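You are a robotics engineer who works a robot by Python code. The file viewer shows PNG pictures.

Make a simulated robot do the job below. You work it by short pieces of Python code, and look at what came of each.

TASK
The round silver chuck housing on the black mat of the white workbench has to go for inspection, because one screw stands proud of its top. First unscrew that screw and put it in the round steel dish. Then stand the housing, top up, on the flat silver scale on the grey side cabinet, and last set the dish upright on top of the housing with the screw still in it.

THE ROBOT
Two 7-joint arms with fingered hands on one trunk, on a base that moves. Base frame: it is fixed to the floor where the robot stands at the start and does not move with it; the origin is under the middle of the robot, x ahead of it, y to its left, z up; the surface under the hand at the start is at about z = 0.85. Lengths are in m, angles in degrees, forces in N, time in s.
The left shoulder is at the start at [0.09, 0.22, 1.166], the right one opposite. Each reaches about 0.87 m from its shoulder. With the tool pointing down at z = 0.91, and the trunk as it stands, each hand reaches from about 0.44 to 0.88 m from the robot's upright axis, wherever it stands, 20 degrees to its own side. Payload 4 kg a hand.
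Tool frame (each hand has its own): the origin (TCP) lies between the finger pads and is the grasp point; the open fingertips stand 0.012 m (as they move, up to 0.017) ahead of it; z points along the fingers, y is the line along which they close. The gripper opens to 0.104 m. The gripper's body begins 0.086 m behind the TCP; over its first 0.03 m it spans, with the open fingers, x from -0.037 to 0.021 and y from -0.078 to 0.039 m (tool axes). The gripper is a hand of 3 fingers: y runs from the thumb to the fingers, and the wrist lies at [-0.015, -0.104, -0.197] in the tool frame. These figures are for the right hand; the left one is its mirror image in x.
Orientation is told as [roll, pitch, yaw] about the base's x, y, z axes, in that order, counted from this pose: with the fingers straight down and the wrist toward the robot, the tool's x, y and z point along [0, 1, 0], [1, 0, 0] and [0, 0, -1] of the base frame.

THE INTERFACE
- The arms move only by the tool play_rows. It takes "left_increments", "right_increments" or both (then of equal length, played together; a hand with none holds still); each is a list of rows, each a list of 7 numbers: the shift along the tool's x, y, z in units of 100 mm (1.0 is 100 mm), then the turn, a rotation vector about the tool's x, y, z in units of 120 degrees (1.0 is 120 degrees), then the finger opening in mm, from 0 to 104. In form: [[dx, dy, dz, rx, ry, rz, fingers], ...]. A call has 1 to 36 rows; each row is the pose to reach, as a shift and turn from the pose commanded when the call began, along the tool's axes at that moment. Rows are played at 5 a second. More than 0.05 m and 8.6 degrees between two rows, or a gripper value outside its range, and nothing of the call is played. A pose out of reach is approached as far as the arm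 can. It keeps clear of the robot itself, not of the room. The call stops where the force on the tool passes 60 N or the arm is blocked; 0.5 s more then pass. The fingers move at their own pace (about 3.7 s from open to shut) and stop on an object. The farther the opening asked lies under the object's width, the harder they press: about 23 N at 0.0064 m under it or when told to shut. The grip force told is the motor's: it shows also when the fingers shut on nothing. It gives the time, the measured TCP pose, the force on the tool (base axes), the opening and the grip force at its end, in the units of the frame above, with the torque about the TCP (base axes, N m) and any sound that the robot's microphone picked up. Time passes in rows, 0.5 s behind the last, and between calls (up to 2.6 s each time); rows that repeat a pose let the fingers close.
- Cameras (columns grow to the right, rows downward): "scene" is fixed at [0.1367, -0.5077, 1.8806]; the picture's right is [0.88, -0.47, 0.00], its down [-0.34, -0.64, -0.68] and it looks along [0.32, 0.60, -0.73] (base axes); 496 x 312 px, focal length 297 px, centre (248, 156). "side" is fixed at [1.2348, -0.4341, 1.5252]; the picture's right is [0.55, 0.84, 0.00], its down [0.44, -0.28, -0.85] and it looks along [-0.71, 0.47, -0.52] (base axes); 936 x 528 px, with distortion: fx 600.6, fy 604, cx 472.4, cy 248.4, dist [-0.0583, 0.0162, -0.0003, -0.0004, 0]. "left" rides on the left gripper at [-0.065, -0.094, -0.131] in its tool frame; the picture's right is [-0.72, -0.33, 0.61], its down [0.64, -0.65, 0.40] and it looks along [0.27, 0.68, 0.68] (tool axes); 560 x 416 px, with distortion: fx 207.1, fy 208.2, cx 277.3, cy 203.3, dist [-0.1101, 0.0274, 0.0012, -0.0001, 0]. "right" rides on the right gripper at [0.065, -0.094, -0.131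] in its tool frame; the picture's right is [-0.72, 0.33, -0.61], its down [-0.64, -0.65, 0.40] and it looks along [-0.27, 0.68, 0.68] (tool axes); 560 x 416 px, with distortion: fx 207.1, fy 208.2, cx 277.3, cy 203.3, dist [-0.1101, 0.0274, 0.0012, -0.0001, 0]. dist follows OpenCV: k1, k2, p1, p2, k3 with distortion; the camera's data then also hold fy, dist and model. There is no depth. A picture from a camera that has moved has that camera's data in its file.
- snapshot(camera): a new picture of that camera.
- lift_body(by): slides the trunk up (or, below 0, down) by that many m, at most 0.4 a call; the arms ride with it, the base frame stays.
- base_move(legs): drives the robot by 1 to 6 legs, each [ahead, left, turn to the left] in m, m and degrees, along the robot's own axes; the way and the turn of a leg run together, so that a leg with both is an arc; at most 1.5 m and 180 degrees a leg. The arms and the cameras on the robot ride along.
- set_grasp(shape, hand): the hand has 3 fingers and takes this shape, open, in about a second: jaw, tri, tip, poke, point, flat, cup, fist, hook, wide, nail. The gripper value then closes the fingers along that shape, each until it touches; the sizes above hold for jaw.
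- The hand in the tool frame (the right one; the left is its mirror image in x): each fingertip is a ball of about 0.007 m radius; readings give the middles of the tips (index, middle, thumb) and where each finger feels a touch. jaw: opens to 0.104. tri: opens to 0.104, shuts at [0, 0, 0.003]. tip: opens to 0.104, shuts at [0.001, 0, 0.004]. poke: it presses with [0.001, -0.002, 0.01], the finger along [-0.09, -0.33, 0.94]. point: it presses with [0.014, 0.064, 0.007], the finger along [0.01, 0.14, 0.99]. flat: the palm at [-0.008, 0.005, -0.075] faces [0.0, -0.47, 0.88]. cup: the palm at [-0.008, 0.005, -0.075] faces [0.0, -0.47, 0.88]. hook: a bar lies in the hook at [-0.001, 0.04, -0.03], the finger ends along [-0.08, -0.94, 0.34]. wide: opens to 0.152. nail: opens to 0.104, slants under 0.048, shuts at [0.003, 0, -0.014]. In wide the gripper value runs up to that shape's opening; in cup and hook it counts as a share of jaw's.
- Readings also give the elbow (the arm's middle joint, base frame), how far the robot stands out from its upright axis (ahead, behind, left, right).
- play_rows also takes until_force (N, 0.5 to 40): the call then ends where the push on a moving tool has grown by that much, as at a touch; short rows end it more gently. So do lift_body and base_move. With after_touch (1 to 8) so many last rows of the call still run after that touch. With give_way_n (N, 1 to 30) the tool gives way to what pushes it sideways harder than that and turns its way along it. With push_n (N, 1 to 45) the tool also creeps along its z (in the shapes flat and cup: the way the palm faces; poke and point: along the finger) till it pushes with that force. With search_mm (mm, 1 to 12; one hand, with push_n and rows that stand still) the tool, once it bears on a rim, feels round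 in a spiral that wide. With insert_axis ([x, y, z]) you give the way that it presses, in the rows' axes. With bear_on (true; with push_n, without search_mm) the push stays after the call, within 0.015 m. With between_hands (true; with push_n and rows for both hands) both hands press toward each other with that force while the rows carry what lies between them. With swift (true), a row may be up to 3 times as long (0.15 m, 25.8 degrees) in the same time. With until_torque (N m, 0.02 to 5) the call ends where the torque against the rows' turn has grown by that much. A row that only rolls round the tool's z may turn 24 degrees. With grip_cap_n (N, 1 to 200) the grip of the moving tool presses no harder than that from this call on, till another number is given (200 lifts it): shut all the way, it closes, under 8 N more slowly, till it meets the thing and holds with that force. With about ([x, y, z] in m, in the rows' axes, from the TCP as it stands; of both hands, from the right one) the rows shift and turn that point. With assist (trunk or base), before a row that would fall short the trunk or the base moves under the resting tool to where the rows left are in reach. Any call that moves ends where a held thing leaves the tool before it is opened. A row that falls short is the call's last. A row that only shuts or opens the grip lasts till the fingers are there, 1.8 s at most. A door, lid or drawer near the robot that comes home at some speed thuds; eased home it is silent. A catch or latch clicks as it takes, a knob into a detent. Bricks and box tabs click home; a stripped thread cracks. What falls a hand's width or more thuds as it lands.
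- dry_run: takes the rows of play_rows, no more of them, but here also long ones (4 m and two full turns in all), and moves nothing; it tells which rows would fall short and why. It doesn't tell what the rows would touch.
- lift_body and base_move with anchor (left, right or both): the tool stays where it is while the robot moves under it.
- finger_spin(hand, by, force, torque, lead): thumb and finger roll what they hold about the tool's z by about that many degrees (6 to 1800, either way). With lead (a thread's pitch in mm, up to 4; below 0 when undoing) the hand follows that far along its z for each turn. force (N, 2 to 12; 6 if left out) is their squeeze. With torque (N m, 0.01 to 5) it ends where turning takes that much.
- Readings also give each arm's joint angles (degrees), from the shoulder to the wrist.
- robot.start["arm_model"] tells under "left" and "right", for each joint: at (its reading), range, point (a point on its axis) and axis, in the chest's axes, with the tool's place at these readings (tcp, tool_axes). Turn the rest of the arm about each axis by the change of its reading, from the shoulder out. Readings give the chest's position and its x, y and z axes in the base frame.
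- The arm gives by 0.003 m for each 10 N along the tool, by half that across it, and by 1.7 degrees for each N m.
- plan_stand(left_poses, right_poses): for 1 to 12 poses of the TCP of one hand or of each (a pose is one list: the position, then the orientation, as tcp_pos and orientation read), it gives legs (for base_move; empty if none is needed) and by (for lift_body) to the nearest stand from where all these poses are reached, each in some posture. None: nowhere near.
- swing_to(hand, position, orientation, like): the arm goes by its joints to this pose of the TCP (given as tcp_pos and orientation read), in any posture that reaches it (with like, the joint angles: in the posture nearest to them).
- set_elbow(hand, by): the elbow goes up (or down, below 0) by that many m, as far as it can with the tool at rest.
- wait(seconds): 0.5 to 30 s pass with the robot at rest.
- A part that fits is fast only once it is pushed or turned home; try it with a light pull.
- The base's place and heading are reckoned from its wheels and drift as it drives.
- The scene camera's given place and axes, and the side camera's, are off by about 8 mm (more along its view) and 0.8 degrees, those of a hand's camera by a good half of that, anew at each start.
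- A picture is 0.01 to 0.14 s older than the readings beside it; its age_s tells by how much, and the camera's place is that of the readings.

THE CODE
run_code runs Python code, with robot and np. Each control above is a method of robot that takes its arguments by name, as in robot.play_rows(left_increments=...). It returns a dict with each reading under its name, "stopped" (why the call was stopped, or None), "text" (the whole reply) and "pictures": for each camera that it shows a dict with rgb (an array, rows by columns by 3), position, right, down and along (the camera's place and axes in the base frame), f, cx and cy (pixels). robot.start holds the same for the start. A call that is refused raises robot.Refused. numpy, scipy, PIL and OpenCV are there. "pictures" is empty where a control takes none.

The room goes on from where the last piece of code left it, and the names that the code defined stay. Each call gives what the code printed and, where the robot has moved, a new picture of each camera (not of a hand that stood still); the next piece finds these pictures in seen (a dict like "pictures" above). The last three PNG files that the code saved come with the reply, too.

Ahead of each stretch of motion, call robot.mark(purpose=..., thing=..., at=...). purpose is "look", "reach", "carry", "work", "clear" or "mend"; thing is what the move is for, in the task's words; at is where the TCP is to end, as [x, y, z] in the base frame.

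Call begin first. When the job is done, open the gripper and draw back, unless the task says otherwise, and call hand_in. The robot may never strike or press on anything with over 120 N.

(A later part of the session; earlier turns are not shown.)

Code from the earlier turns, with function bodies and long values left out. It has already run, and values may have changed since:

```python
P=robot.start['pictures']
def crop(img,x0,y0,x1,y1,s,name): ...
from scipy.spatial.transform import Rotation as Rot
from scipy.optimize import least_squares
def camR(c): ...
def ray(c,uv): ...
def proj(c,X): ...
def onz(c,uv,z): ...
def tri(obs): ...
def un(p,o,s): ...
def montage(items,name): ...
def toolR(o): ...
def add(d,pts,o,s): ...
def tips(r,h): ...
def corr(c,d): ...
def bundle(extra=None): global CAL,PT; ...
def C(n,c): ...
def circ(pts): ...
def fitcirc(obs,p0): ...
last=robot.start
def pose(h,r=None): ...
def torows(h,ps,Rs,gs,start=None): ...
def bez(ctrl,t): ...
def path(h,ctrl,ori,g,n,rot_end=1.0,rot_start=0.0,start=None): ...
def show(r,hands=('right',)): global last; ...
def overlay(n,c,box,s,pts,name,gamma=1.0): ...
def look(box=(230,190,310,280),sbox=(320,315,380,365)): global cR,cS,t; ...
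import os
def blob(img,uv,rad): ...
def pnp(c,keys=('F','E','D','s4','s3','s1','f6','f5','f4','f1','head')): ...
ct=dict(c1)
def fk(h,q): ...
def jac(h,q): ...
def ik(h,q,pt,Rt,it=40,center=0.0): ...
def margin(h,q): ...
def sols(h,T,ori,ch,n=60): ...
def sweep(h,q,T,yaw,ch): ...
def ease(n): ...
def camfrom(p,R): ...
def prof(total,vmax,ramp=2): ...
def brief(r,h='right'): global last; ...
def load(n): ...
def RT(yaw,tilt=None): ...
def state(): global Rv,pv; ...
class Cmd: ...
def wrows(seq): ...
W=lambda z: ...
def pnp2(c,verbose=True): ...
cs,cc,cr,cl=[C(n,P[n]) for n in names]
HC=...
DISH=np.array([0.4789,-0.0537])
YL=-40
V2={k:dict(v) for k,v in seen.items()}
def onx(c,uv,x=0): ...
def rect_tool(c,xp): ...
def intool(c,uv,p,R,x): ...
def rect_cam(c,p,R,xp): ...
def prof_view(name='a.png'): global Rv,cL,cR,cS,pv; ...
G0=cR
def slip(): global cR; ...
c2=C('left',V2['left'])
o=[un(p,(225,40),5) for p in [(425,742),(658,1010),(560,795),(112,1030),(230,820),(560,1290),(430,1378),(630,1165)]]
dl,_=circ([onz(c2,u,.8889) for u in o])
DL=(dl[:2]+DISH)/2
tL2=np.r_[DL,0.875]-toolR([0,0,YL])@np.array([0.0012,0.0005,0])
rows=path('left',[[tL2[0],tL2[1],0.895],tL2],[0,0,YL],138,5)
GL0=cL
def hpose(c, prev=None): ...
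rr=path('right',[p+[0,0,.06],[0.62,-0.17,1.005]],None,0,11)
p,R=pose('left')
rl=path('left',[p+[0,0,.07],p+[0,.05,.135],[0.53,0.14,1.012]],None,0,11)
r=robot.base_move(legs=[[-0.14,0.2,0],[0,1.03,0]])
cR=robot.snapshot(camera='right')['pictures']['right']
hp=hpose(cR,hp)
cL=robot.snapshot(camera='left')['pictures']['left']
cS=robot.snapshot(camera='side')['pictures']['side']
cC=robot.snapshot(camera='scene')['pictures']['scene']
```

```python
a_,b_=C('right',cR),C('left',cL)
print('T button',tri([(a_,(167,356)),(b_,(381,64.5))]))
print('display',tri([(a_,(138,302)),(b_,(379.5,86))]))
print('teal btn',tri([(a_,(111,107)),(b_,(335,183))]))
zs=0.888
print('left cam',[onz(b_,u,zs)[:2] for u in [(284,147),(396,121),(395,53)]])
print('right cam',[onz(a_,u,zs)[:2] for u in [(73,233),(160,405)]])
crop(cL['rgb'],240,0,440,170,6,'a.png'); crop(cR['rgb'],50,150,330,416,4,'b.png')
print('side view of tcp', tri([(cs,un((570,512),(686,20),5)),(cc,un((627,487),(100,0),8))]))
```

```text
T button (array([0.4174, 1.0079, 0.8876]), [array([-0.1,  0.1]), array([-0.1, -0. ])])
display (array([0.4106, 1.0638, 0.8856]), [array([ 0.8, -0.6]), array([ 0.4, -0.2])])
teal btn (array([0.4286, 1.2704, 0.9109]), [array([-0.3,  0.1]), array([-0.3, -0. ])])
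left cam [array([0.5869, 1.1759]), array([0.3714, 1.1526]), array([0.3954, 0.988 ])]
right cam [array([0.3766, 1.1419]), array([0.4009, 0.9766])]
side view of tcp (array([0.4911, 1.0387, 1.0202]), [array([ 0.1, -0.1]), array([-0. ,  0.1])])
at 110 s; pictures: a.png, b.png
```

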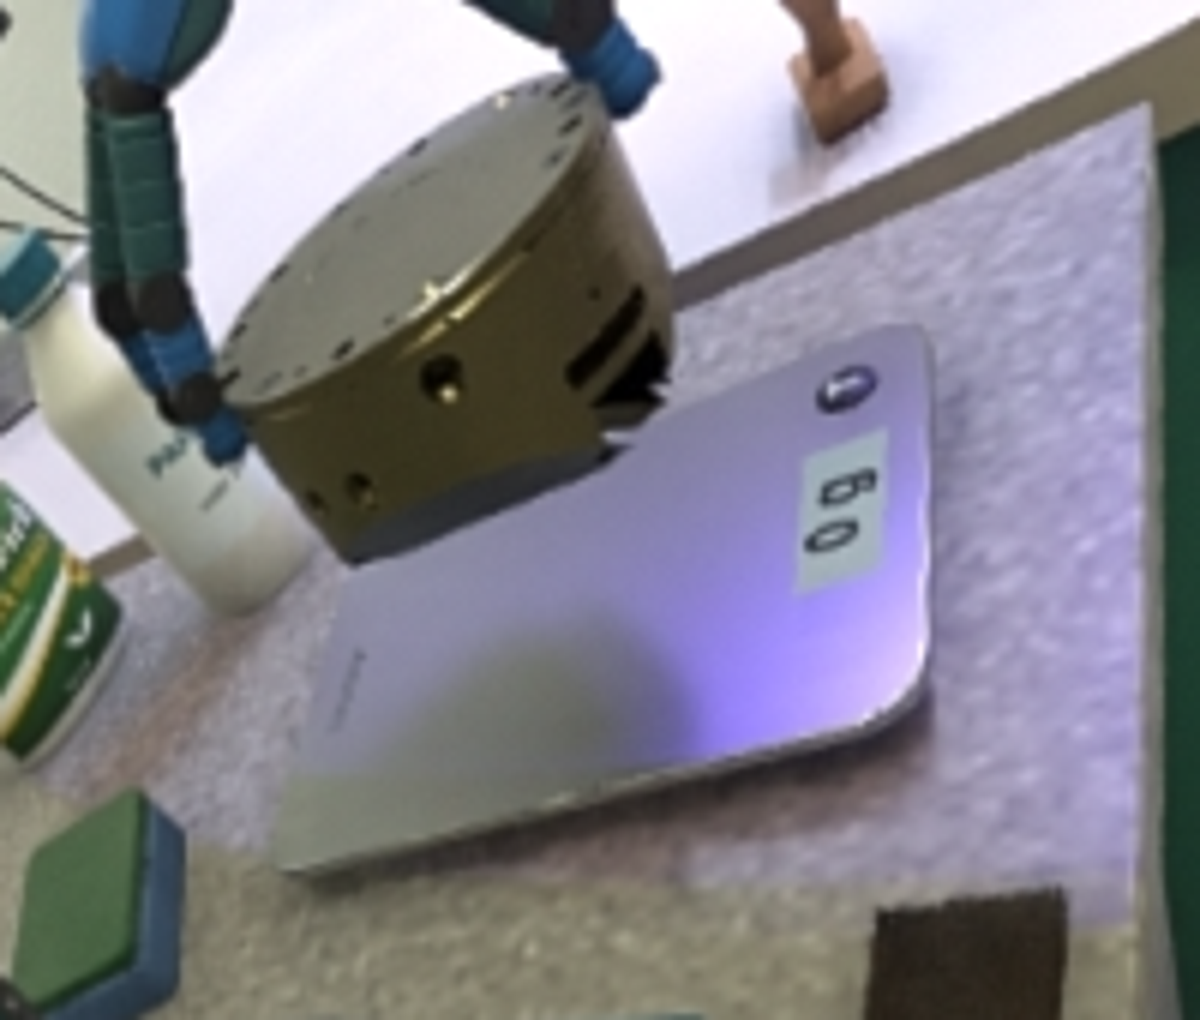

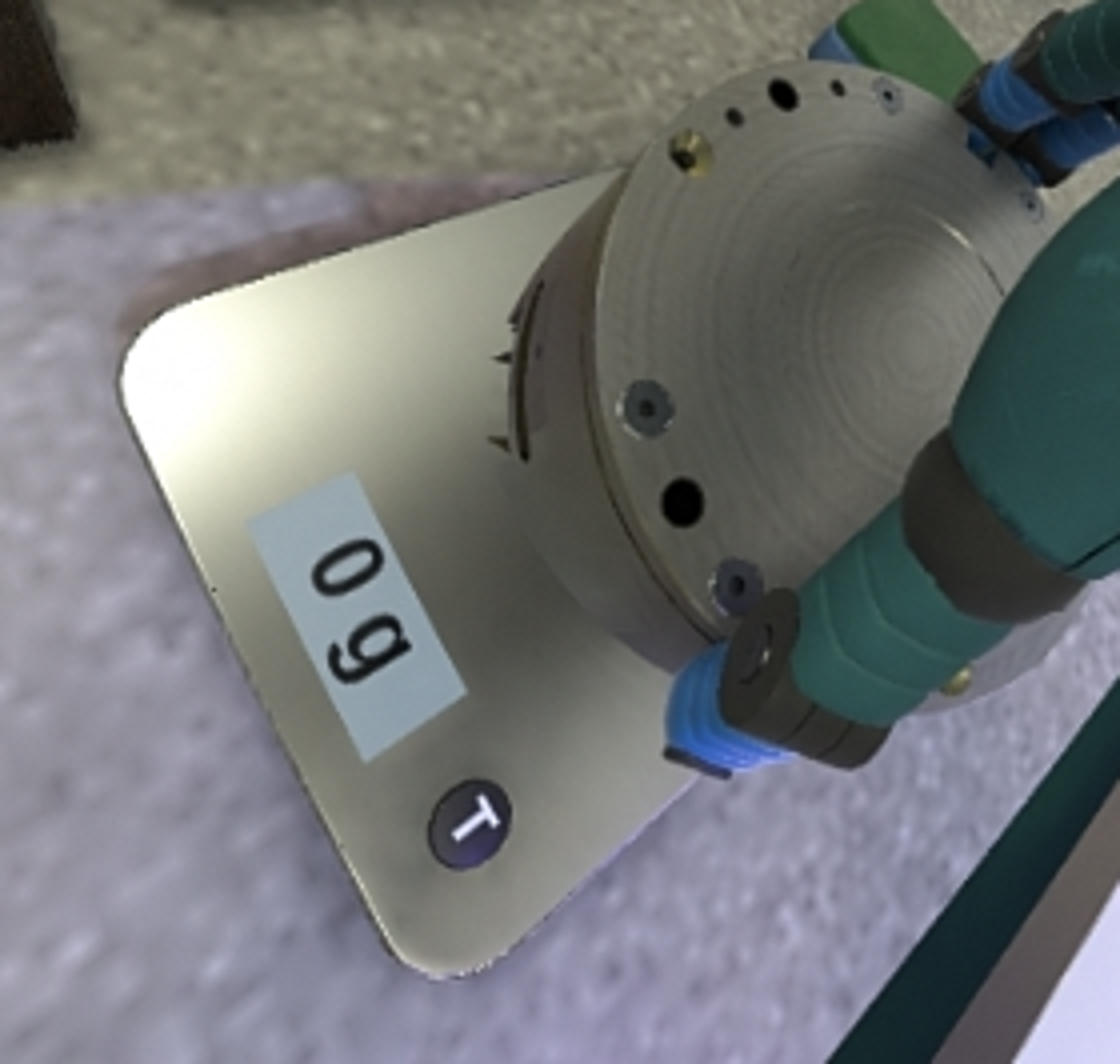

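```python
robot.mark(purpose='carry',thing='chuck housing',at=[0.505,1.077,0.945])
rows=path('right',[[0.505,1.077,0.99],[0.505,1.077,0.955]],None,0,6)
brief(robot.play_rows(right_increments=rows))
rows=[[0,0,0.02*i,0,0,0,0] for i in range(1,11)]
brief(robot.play_rows(right_increments=rows,until_force=9))
cR=robot.snapshot(camera='right')['pictures']['right']; hp=hpose(cR,hp)
cL=robot.snapshot(camera='left')['pictures']['left']; cS=robot.snapshot(camera='side')['pictures']['side']
montage([(cL['rgb'],(240,0,420,170),5),(cS['rgb'],(730,80,880,210),6)],'a.png')
```

```text
t 111.3 None {'tcp_pos': [0.5061, 1.0769, 0.9565], 'orientation': [0.3, 0.0, 34.9], 'wrist_force': [-0.8, -0.8, -12.8], 'moment': [0.04, 0.01, 0.04], 'opening': 0.1126, 'gripper_force': 22.9, 'fingertips': [[0.0054, 0.0619, -0.0001], [-0.0108, 0.0619, 0.0038], [0.0008, -0.0671, -0.0026]], 'touch': [[0.0072, 0.0578, -0.0093], [-0.0104, 0.0566, 0.0048], [0.0005, -0.0601, -0.0095]], 'joint angles': [92.5, 68.0, -96.0, 99.1, 92.0, -36.8, 17.6], 'elbow': [0.1891, 0.8062, 1.2406], "joints allow a turn about the tool's z of": [180.0, -120.0]} 
t 113.3 stopped in row 8 (right hand): the force on the tool changed by as much as was asked; the commanded pose now lies on the row's line, as far along as the tool got {'tcp_pos': [0.5045, 1.0769, 0.9493], 'orientation': [0.3, 0.2, 34.9], 'wrist_force': [0.1, 1.1, -8.9], 'moment': [-0.1, 0.07, 0.02], 'opening': 0.1127, 'gripper_force': 23.2, 'fingertips': [[0.007, 0.0623, -0.0003], [-0.0108, 0.0619, 0.0038], [0.0008, -0.0671, -0.0026]], 'touch': [[0.0074, 0.0567, -0.0105], [-0.0107, 0.057, 0.0035], [0.0012, -0.0612, -0.0088]], 'joint angles': [91.8, 67.5, -96.0, 98.9, 91.1, -36.6, 18.0], 'elbow': [0.1878, 0.8035, 1.2425], "joints allow a turn about the tool's z of": [190.0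, -120.0]} 
top centre in tool [-0.0015 -0.0011 -0.0103] rot [-1.1 -0.3 -0.6] res 0.41
at 113 s; pictures: scene, right, side, a.png
```

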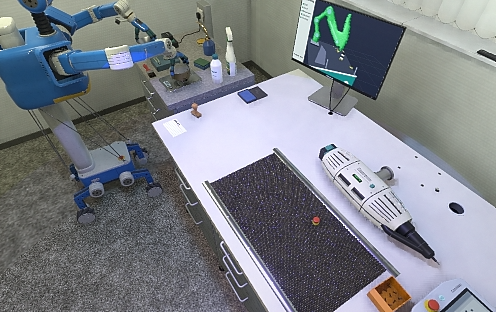

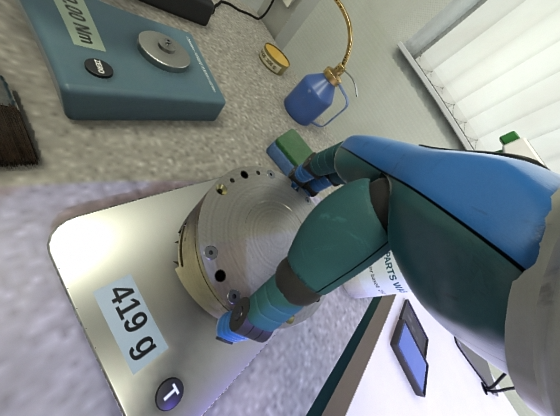

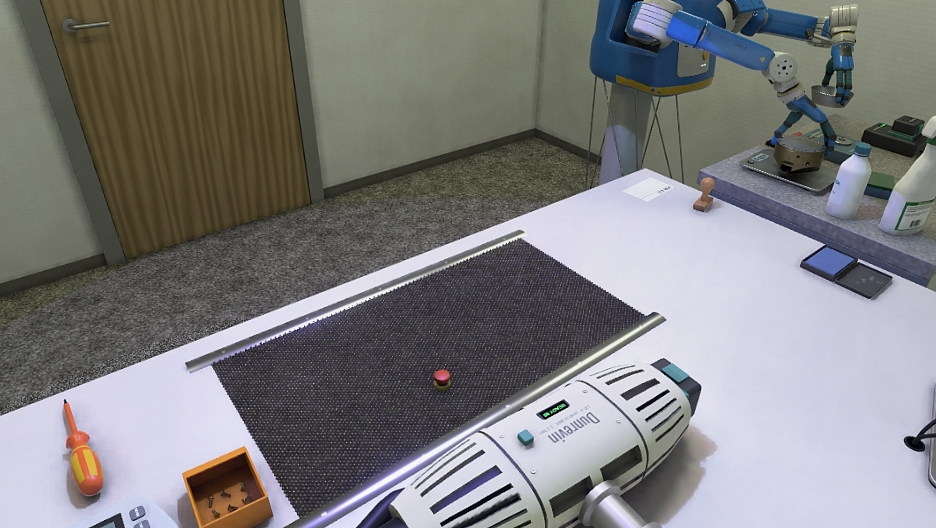

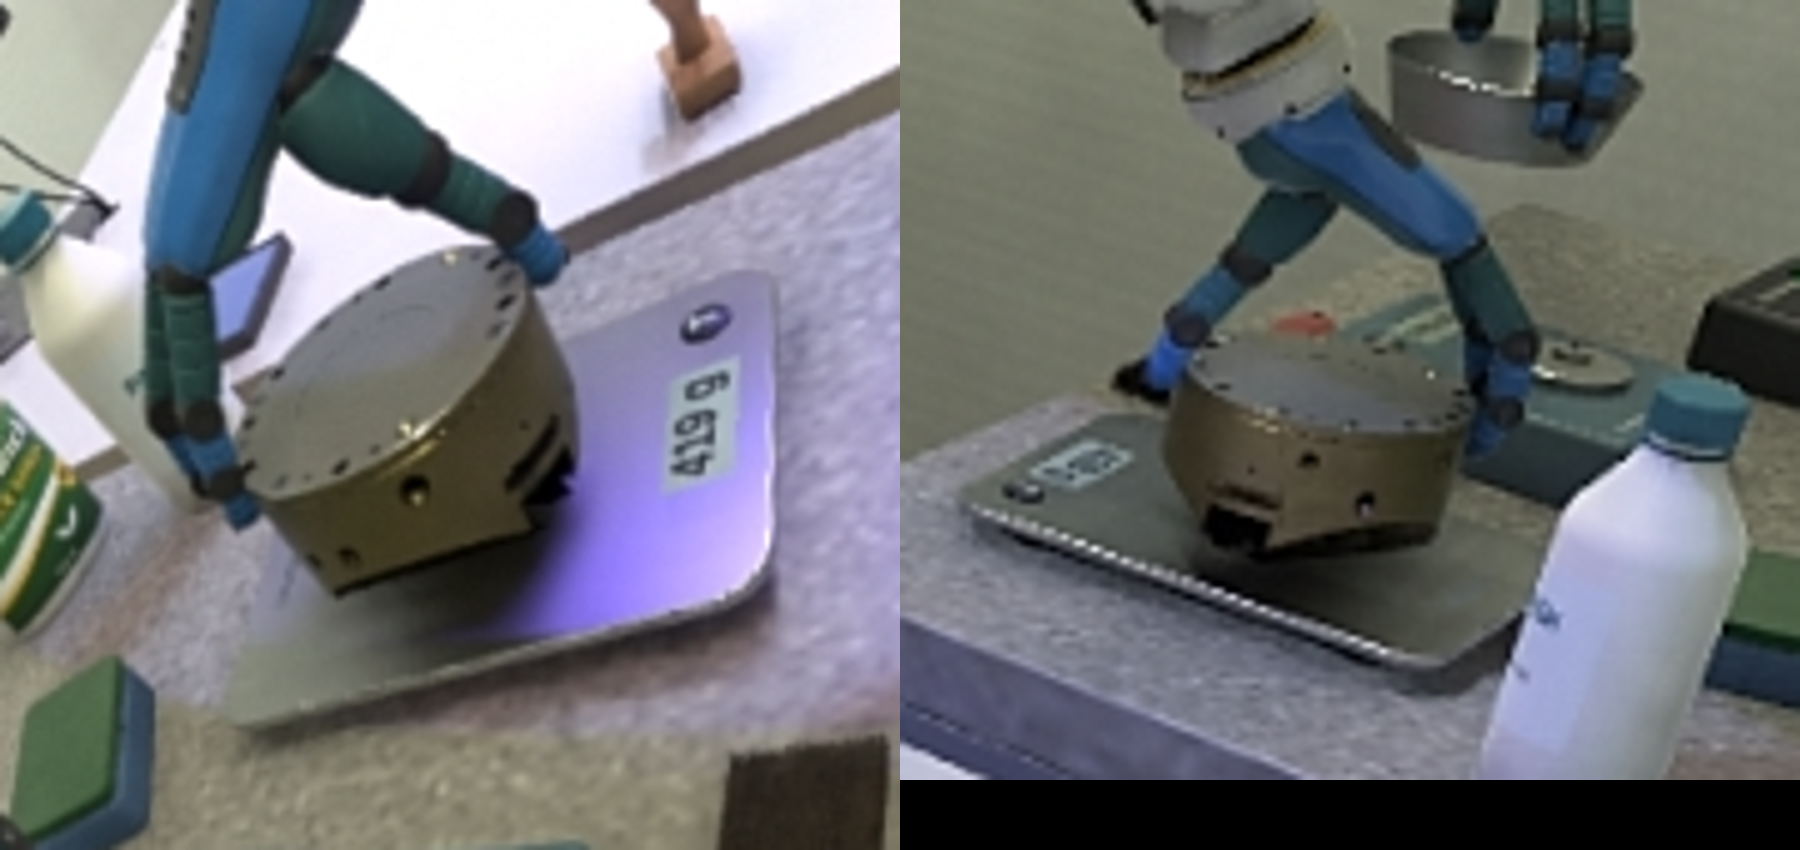

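```python
brief(robot.play_rows(right_increments=[[0,0,0.015,0,0,0,0],[0,0,0.03,0,0,0,0]]))
robot.mark(purpose='clear',thing='chuck housing',at=[0.42,0.85,1.03])
brief(robot.play_rows(right_increments=[[0,0,0,0,0,0,146]]))
cR=robot.snapshot(camera='right')['pictures']['right']; hp=hpose(cR,hp)
p,R=pose('right'); H2=p+R@(np.array([-0.0014,0.001,-0.0138])+hp[:3]); print('housing top centre',H2)
cL=robot.snapshot(camera='left')['pictures']['left']
a=np.linspace(0,2*np.pi,30); overlay('left',cL,(240,0,420,170),6,{'h':np.c_[H2[0]+.0595*np.cos(a),H2[1]+.0595*np.sin(a),H2[2]+0*a]},'a.png',.8)
crop(cL['rgb'],210,140,390,380,4,'b.png')
```

```text
t 113.9 None {'tcp_pos': [0.5045, 1.077, 0.949], 'orientation': [0.2, 0.1, 34.9], 'wrist_force': [1.0, 0.3, -4.5], 'moment': [-0.14, 0.15, 0.0], 'opening': 0.1127, 'gripper_force': 23.1, 'fingertips': [[0.007, 0.0623, -0.0003], [-0.0108, 0.0619, 0.0038], [0.0008, -0.0671, -0.0026]], 'touch': [[0.0066, 0.057, -0.0115], [-0.0098, 0.0571, 0.0043], [0.001, -0.061, -0.0098]], 'joint angles': [91.7, 67.5, -96.0, 98.9, 91.0, -36.4, 18.0], 'elbow': [0.1878, 0.8035, 1.2425], "joints allow a turn about the tool's z of": [190.0, -120.0]} 
t 117.1 None {'tcp_pos': [0.5041, 1.076, 0.9496], 'orientation': [0.3, 0.3, 35.0], 'wrist_force': [0.2, 0.5, -0.3], 'mean force': [0.06, -0.04, -2.06], 'moment': [0.0, -0.02, 0.0], 'opening': 0.1462, 'gripper_force': 0.0, 'fingertips': [[0.0072, 0.0796, -0.0123], [-0.0104, 0.0804, -0.0115], [0.0012, -0.0811, -0.0122]], 'joint angles': [91.4, 67.5, -95.7, 98.4, 91.7, -36.8, 17.1], 'elbow': [0.1893, 0.805, 1.2366], "joints allow a turn about the tool's z of": [180.0, -120.0]} 
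top centre in tool [-0.0004  0.     -0.0099] rot [-0.4  0.  -0.4] res 0.33
housing top centre [0.5048 1.0759 0.9595]
at 117 s; pictures: scene, right, side, a.png, b.png
```

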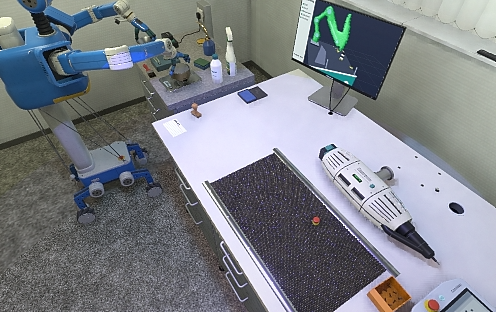

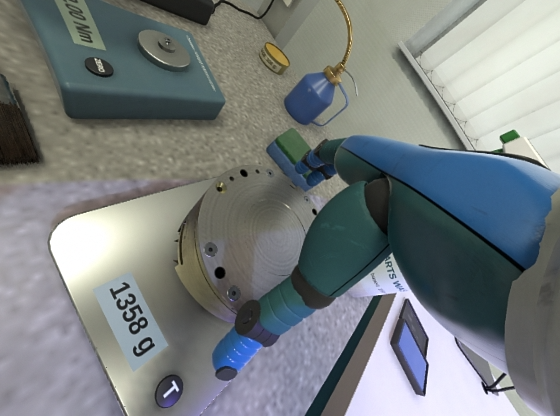

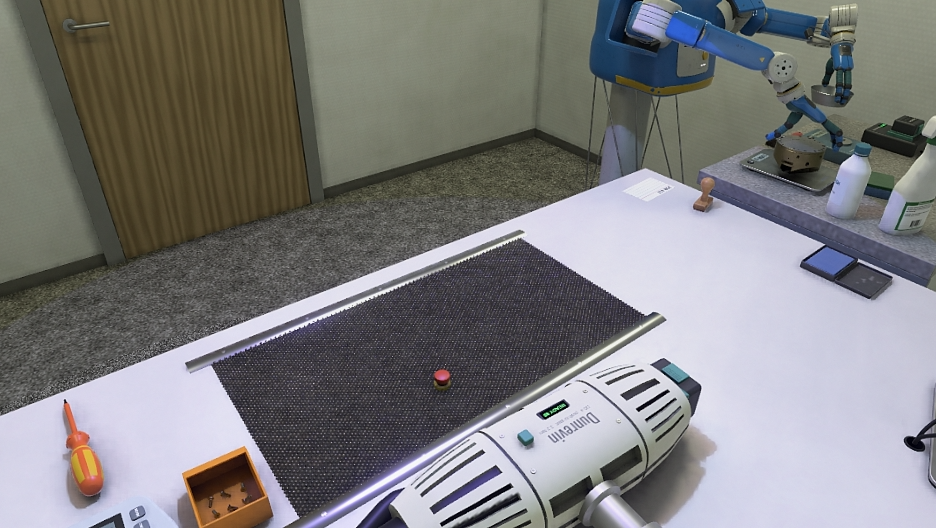

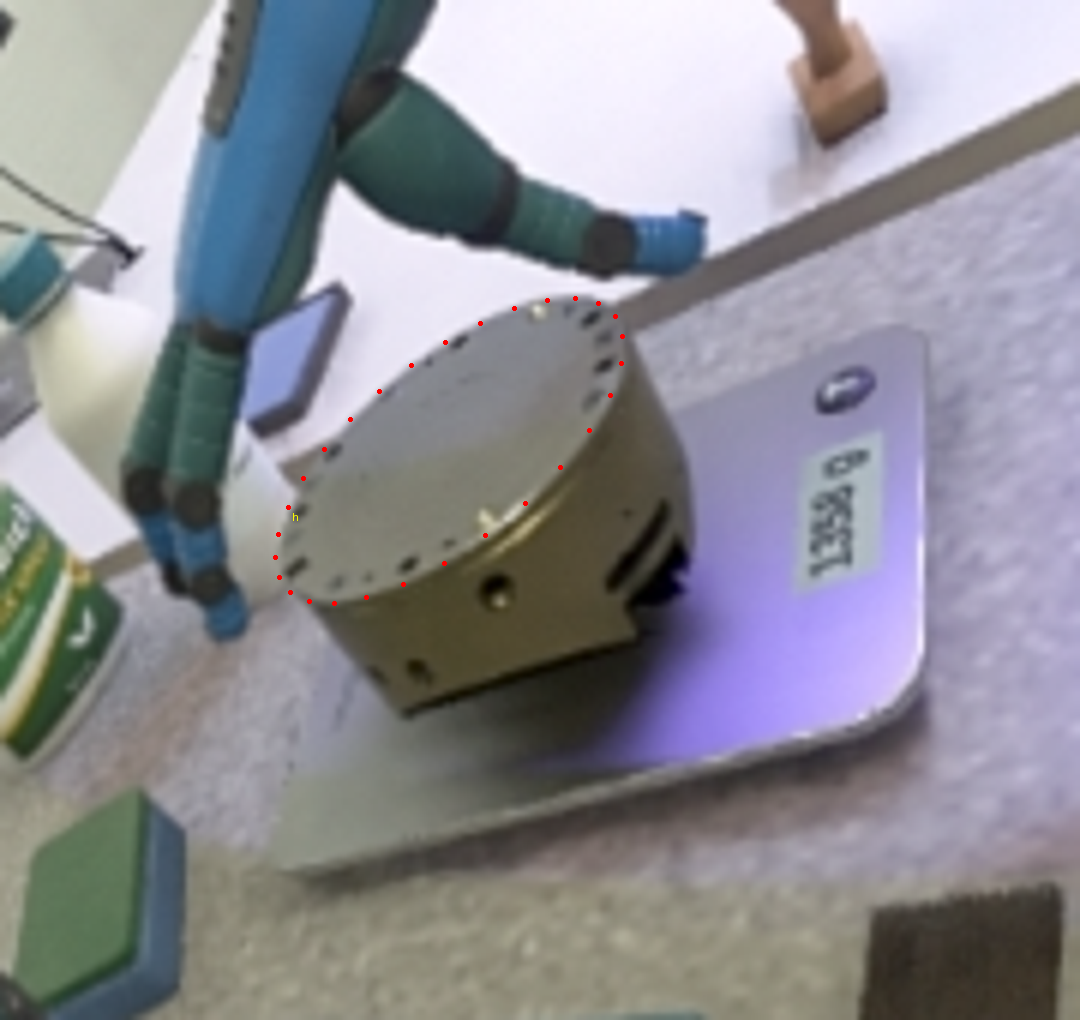

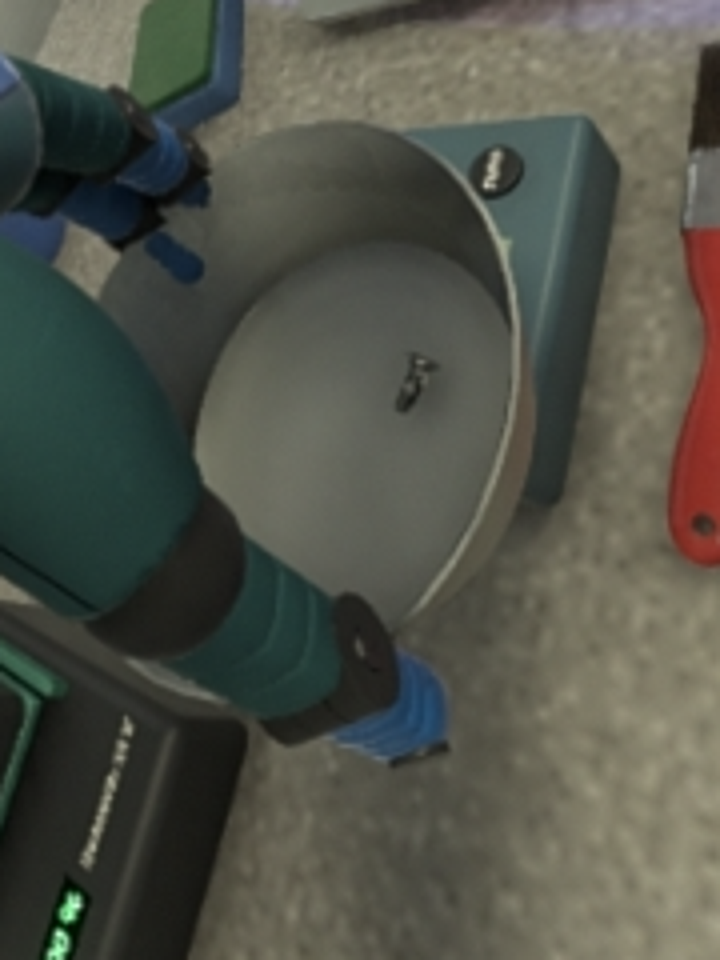

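```python
pl,Rl=pose('left'); RLt=toolR([0,0,-40]); tD=H2-RLt@np.array([0.0008,0.0012,0])
robot.mark(purpose='carry',thing='steel dish',at=[float(tD[0]),float(tD[1]),0.983])
p,R=pose('right')
rr=path('right',[p+[0,0,.07],p+[-.01,-.03,.08],[0.41,0.86,1.025]],None,146,11); rr+=[rr[-1]]*4
rl=[[0,0,0,0,0,0,0]]+path('left',[[tD[0]-.01,tD[1]+.03,1.02],[tD[0],tD[1],1.02],[tD[0],tD[1],0.993]],[0,0,-40],0,14)
dr=robot.dry_run(left_increments=rl,right_increments=rr)['text']; print(dr)
if dr.startswith('every'):
    r=robot.play_rows(left_increments=rl,right_increments=rr); brief(r); brief(r,'left')
    if r['stopped'] is None:
        pl,Rl=pose('left'); dxy=np.r_[tD[:2]-pl[:2],0]; print(dxy)
        rows=[list(map(float,Rl.T@(dxy*min(1,i/2)+[0,0,-.002*i])*10))+[0,0,0,0] for i in range(1,10)]
        brief(robot.play_rows(left_increments=rows,until_force=3),'left')
cL=robot.snapshot(camera='left')['pictures']['left']; cS=robot.snapshot(camera='side')['pictures']['side']
montage([(cL['rgb'],(200,120,440,400),4),(cS['rgb'],(730,70,880,210),6)],'a.png')
```

```text
every row is in reach
left fingertips at the last pose, as now bent (base frame): [[0.548, 1.029, 0.994], [0.555, 1.046, 0.989], [0.458, 1.115, 0.992]]
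right fingertips at the last pose, as now bent (base frame): [[0.472, 0.912, 1.031], [0.482, 0.897, 1.03], [0.343, 0.815, 1.031]]
t 121.1 None {'tcp_pos': [0.4108, 0.8599, 1.0199], 'orientation': [0.7, -0.2, 34.9], 'wrist_force': [0.9, -0.4, -0.6], 'moment': [0.01, -0.01, 0.0], 'opening': 0.1462, 'gripper_force': 0.1, 'fingertips': [[0.0072, 0.0796, -0.0123], [-0.0104, 0.0804, -0.0115], [0.0012, -0.0811, -0.0122]], 'joint angles': [85.4, 102.1, -88.3, 104.8, 119.5, -46.6, -23.2], 'elbow': [0.0208, 0.7168, 1.2574], "joints allow a turn about the tool's z of": [180.0, -150.0]} 
t 121.1 None {'tcp_pos': [0.5055, 1.076, 0.9926], 'orientation': [0.3, -0.1, -40.1], 'wrist_force': [-0.4, 0.0, -0.4], 'moment': [-0.03, 0.04, -0.04], 'opening': 0.1015, 'gripper_force': 22.8, 'fingertips': [[-0.0069, 0.0643, -0.0013], [0.0098, 0.0581, 0.0045], [-0.0002, -0.0615, 0.001]], 'touch': [[-0.0073, 0.0592, -0.0131], [0.0088, 0.0547, 0.0024], [-0.0022, -0.054, -0.0106]], 'joint angles': [80.7, 14.6, -53.9, 70.5, 57.3, -71.1, 27.2], 'elbow': [0.2816, 1.4311, 1.1231], "joints allow a turn about the tool's z of": [60.0, -80.0]} 
[-0.0022  0.      0.    ]
t 123.2 stopped in row 8 (left hand): the force on the tool changed by as much as was asked; the commanded pose now lies on the row's line, as far along as the tool got {'tcp_pos': [0.5023, 1.0755, 0.9832], 'orientation': [0.3, 0.1, -40.2], 'wrist_force': [0.1, -0.1, -0.7], 'moment': [0.03, 0.06, 0.02], 'opening': 0.1015, 'gripper_force': 22.8, 'fingertips': [[-0.0069, 0.0643, -0.0013], [0.0098, 0.0581, 0.0045], [-0.0002, -0.0615, 0.001]], 'touch': [[-0.007, 0.0594, -0.0121], [0.0086, 0.0538, 0.0024], [-0.0022, -0.0545, -0.0112]], 'joint angles': [80.4, 15.0, -55.5, 71.1, 57.6, -70.0, 28.0], 'elbow': [0.2777, 1.4343, 1.119], "joints allow a turn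 about the tool's z of": [60.0, -80.0]}
at 123 s; pictures: scene, right, left, side, a.png
```

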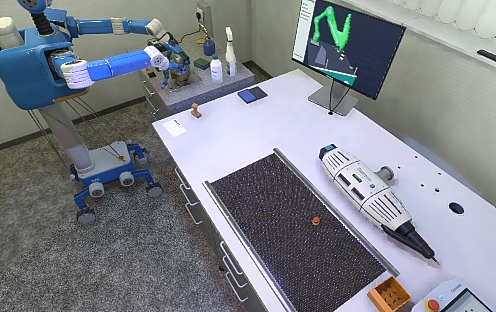

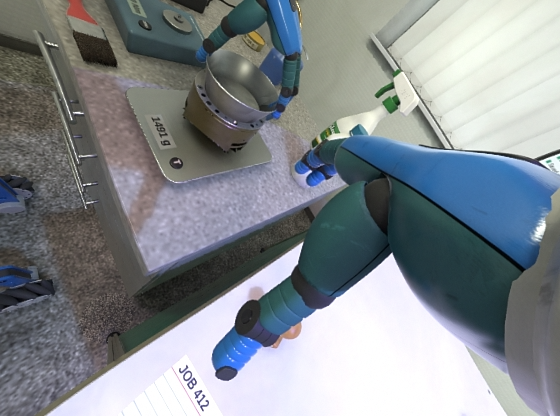

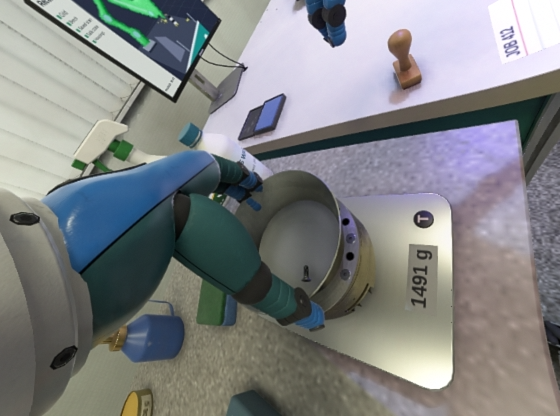

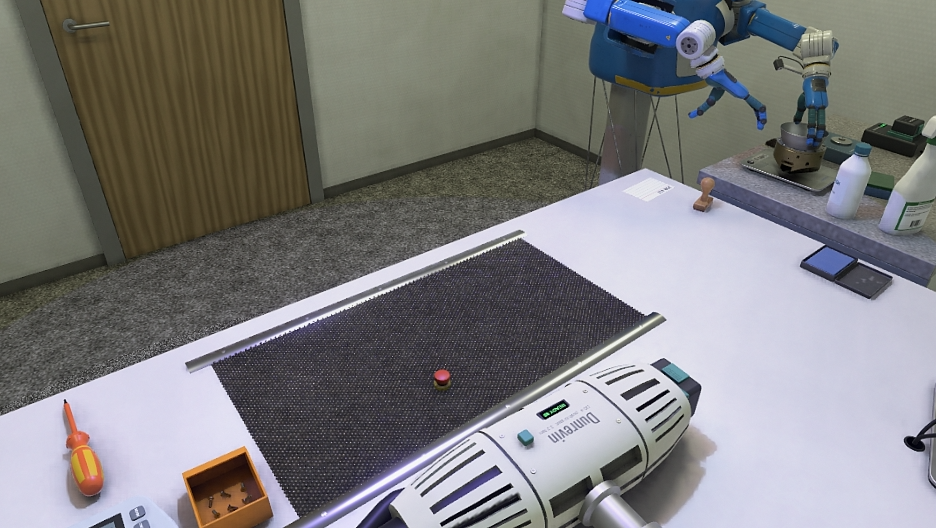

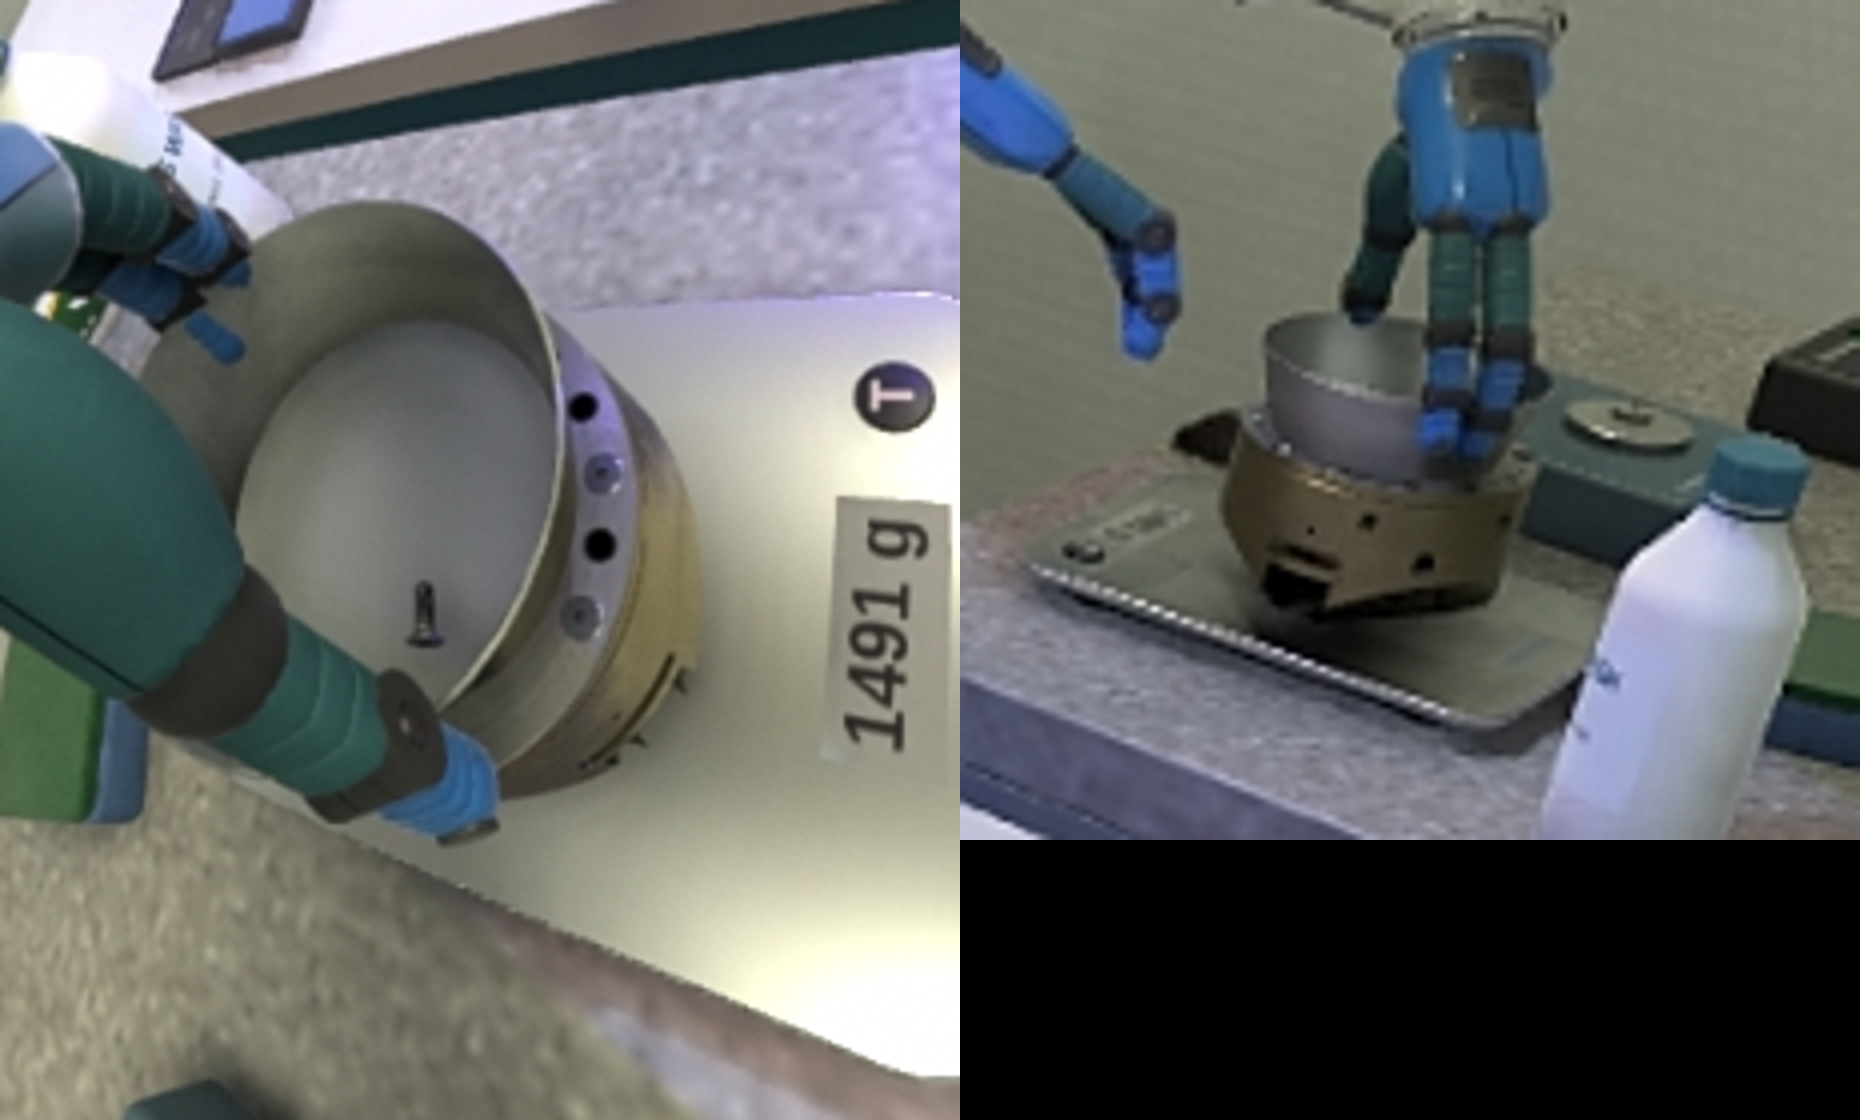

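```python
robot.mark(purpose='clear',thing='steel dish',at=[0.42,1.24,1.09])
brief(robot.play_rows(left_increments=[[0,0,0,0,0,0,146]]),'left')
if not any(last.get('left_touch',[])):
    pl,Rl=pose('left')
    brief(robot.play_rows(left_increments=path('left',[pl+[0,0,.08],pl+[-.02,.03,.10],[0.42,1.24,1.09]],None,146,10)),'left')
cL=robot.snapshot(camera='left')['pictures']['left']; cS=robot.snapshot(camera='side')['pictures']['side']; cR=robot.snapshot(camera='right')['pictures']['right']
montage([(cL['rgb'],(230,70,430,270),4),(cR['rgb'],(110,20,310,220),4)],'a.png')
montage([(P['side']['rgb'],(686,100,936,290),3),(cS['rgb'],(686,100,936,290),3)],'b.png')
```

```text
t 124.3 None {'tcp_pos': [0.5014, 1.0762, 0.9824], 'orientation': [0.3, 0.1, -40.2], 'wrist_force': [0.1, -0.1, -0.5], 'mean force': [-0.04, 0.09, 0.7], 'moment': [-0.02, 0.02, -0.02], 'opening': 0.1462, 'gripper_force': 0.0, 'fingertips': [[-0.0061, 0.0822, -0.0138], [0.0113, 0.0778, -0.0096], [0.0003, -0.0807, -0.0133]], 'joint angles': [80.2, 15.1, -55.6, 71.4, 57.4, -69.9, 28.3], 'elbow': [0.2795, 1.4348, 1.1217], "joints allow a turn about the tool's z of": [60.0, -80.0]} 
t 126.8 None {'tcp_pos': [0.4182, 1.2385, 1.0904], 'orientation': [0.3, 0.1, -40.2], 'wrist_force': [-0.8, 0.0, 0.3], 'moment': [-0.01, -0.01, 0.0], 'opening': 0.1462, 'gripper_force': 0.2, 'fingertips': [[-0.0067, 0.08, -0.0118], [0.011, 0.0795, -0.0104], [-0.0011, -0.0809, -0.0125]], 'joint angles': [74.6, 42.9, -41.5, 107.6, 70.6, -86.2, 33.0], 'elbow': [0.2556, 1.5911, 1.1449], "joints allow a turn about the tool's z of": [140.0, -170.0]}
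at 127 s; pictures: scene, left, side, a.png, b.png
```

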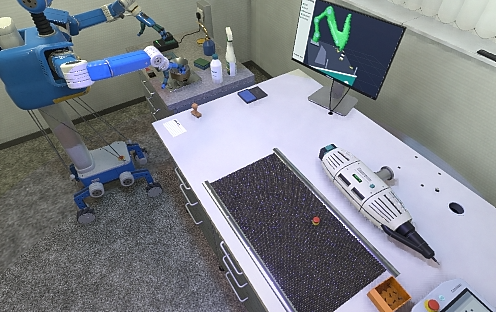

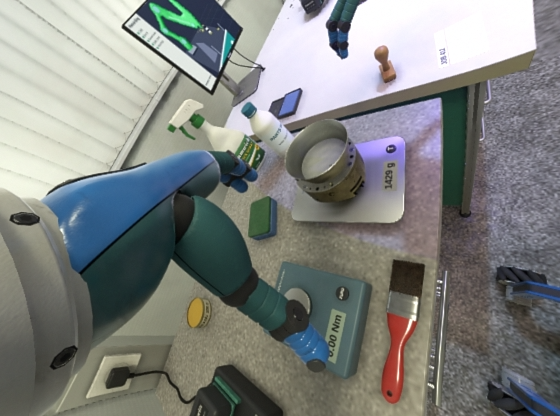

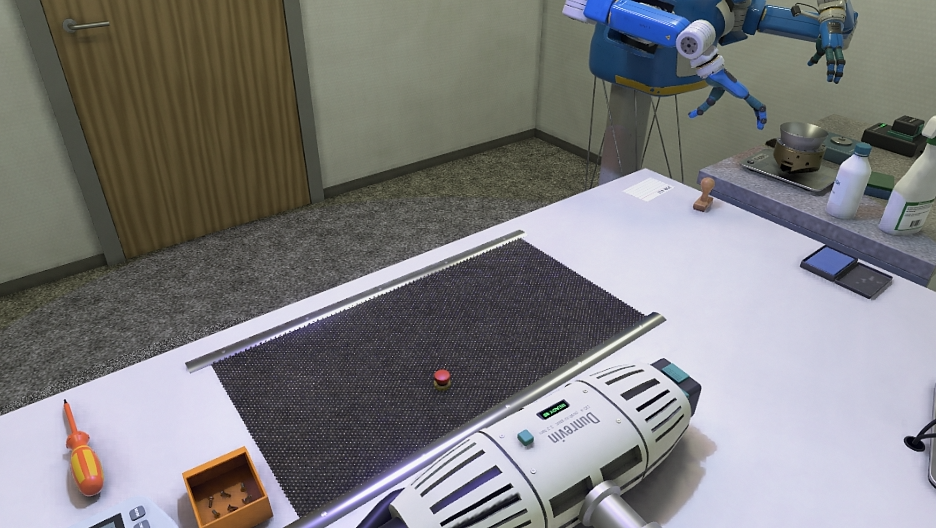

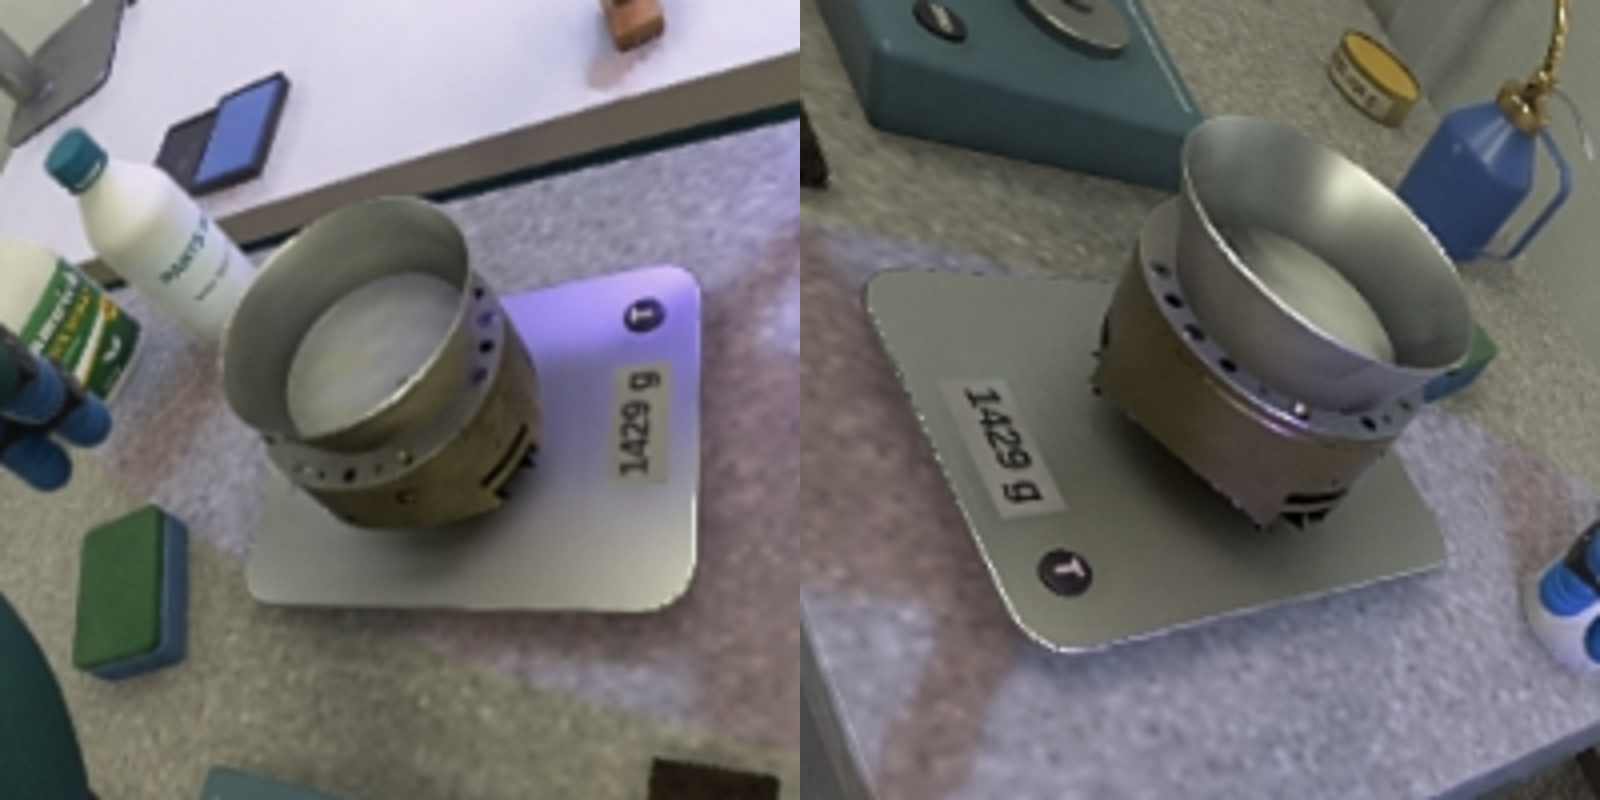

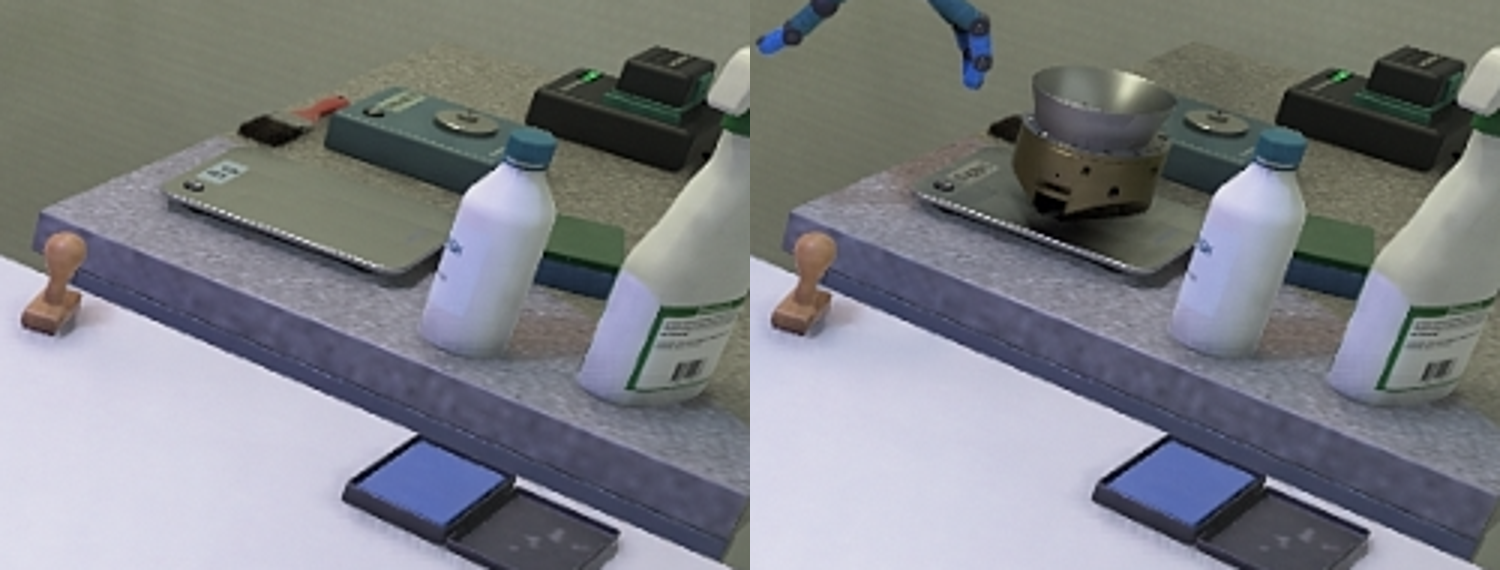

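```python
fs=sorted(f for f in os.listdir('pics') if f.endswith('left.png')); print(fs[-6:])
ims=[load(f[:-4]) for f in fs[-5:]]; print([c['position'] for c in ims])
cb=[c for c in ims if abs(c['position'][2]-1.113)<.01][-1]
Xs=onz(C('left',cb),(305.8,273),0.9635); print('screw last at',Xs,'from centre',Xs[:2]-H2[:2])
for n,c in (('left',cL),('right',cR)):
    c=C(n,c); o=c['position']; q=o+(Xs-o)*(0.996-o[2])/(Xs[2]-o[2]); print(n,'sight line crosses rim plane at r',np.linalg.norm(q[:2]-H2[:2]))
overlay('left',cL,(275,110,375,210),10,{'screw':Xs},'a.png',.8)
```

```text
['167_left.png', '168_left.png', '172_left.png', '174_left.png', '177_left.png', '180_left.png']
[array([0.2832, 1.3921, 1.1433]), array([0.3878, 1.0866, 1.1154]), array([0.3878, 1.0866, 1.1154]), array([0.3045, 1.2508, 1.2224]), array([0.3045, 1.2508, 1.2224])]
screw last at [0.4812 1.0923 0.9635] from centre [-0.0236  0.0164]
left sight line crosses rim plane at r 0.05859823650680266
right sight line crosses rim plane at r 0.061951662759510334
at 127 s; pictures: a.png
```

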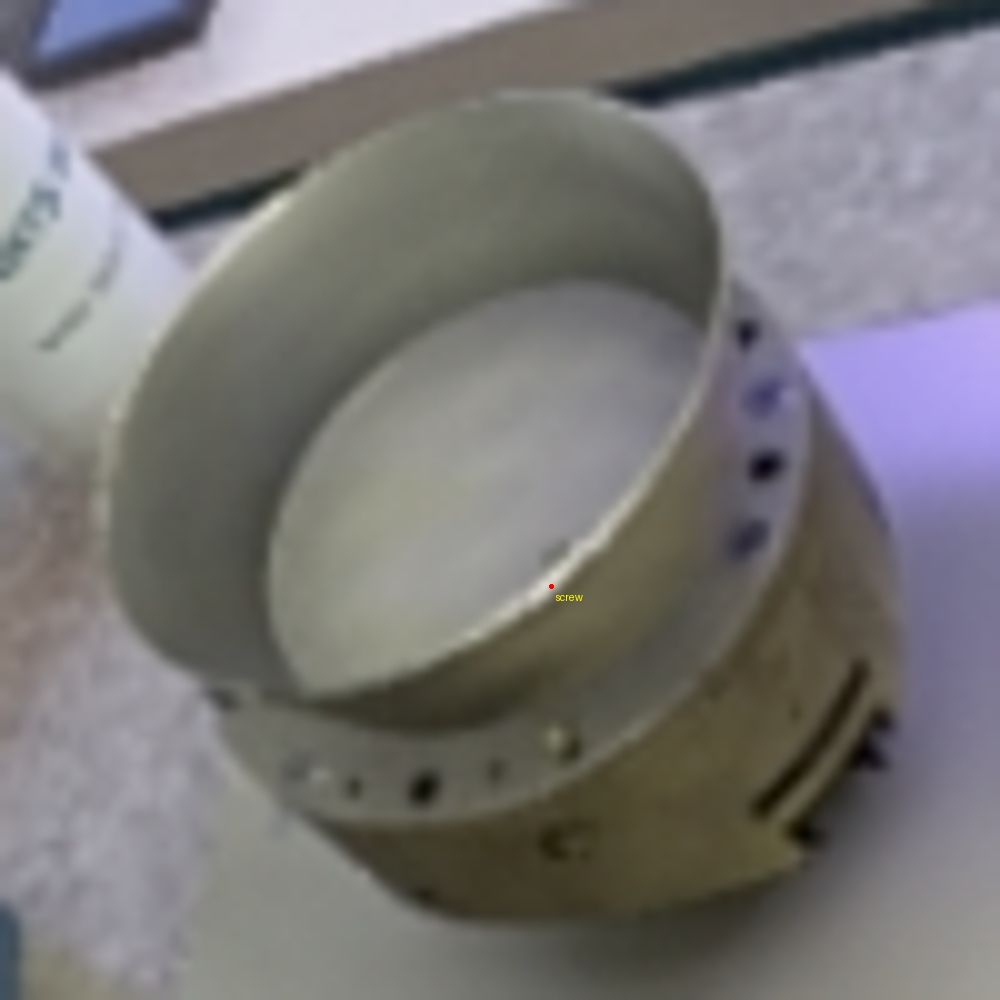

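Request:
hand_in()

```text
Handed in.
```

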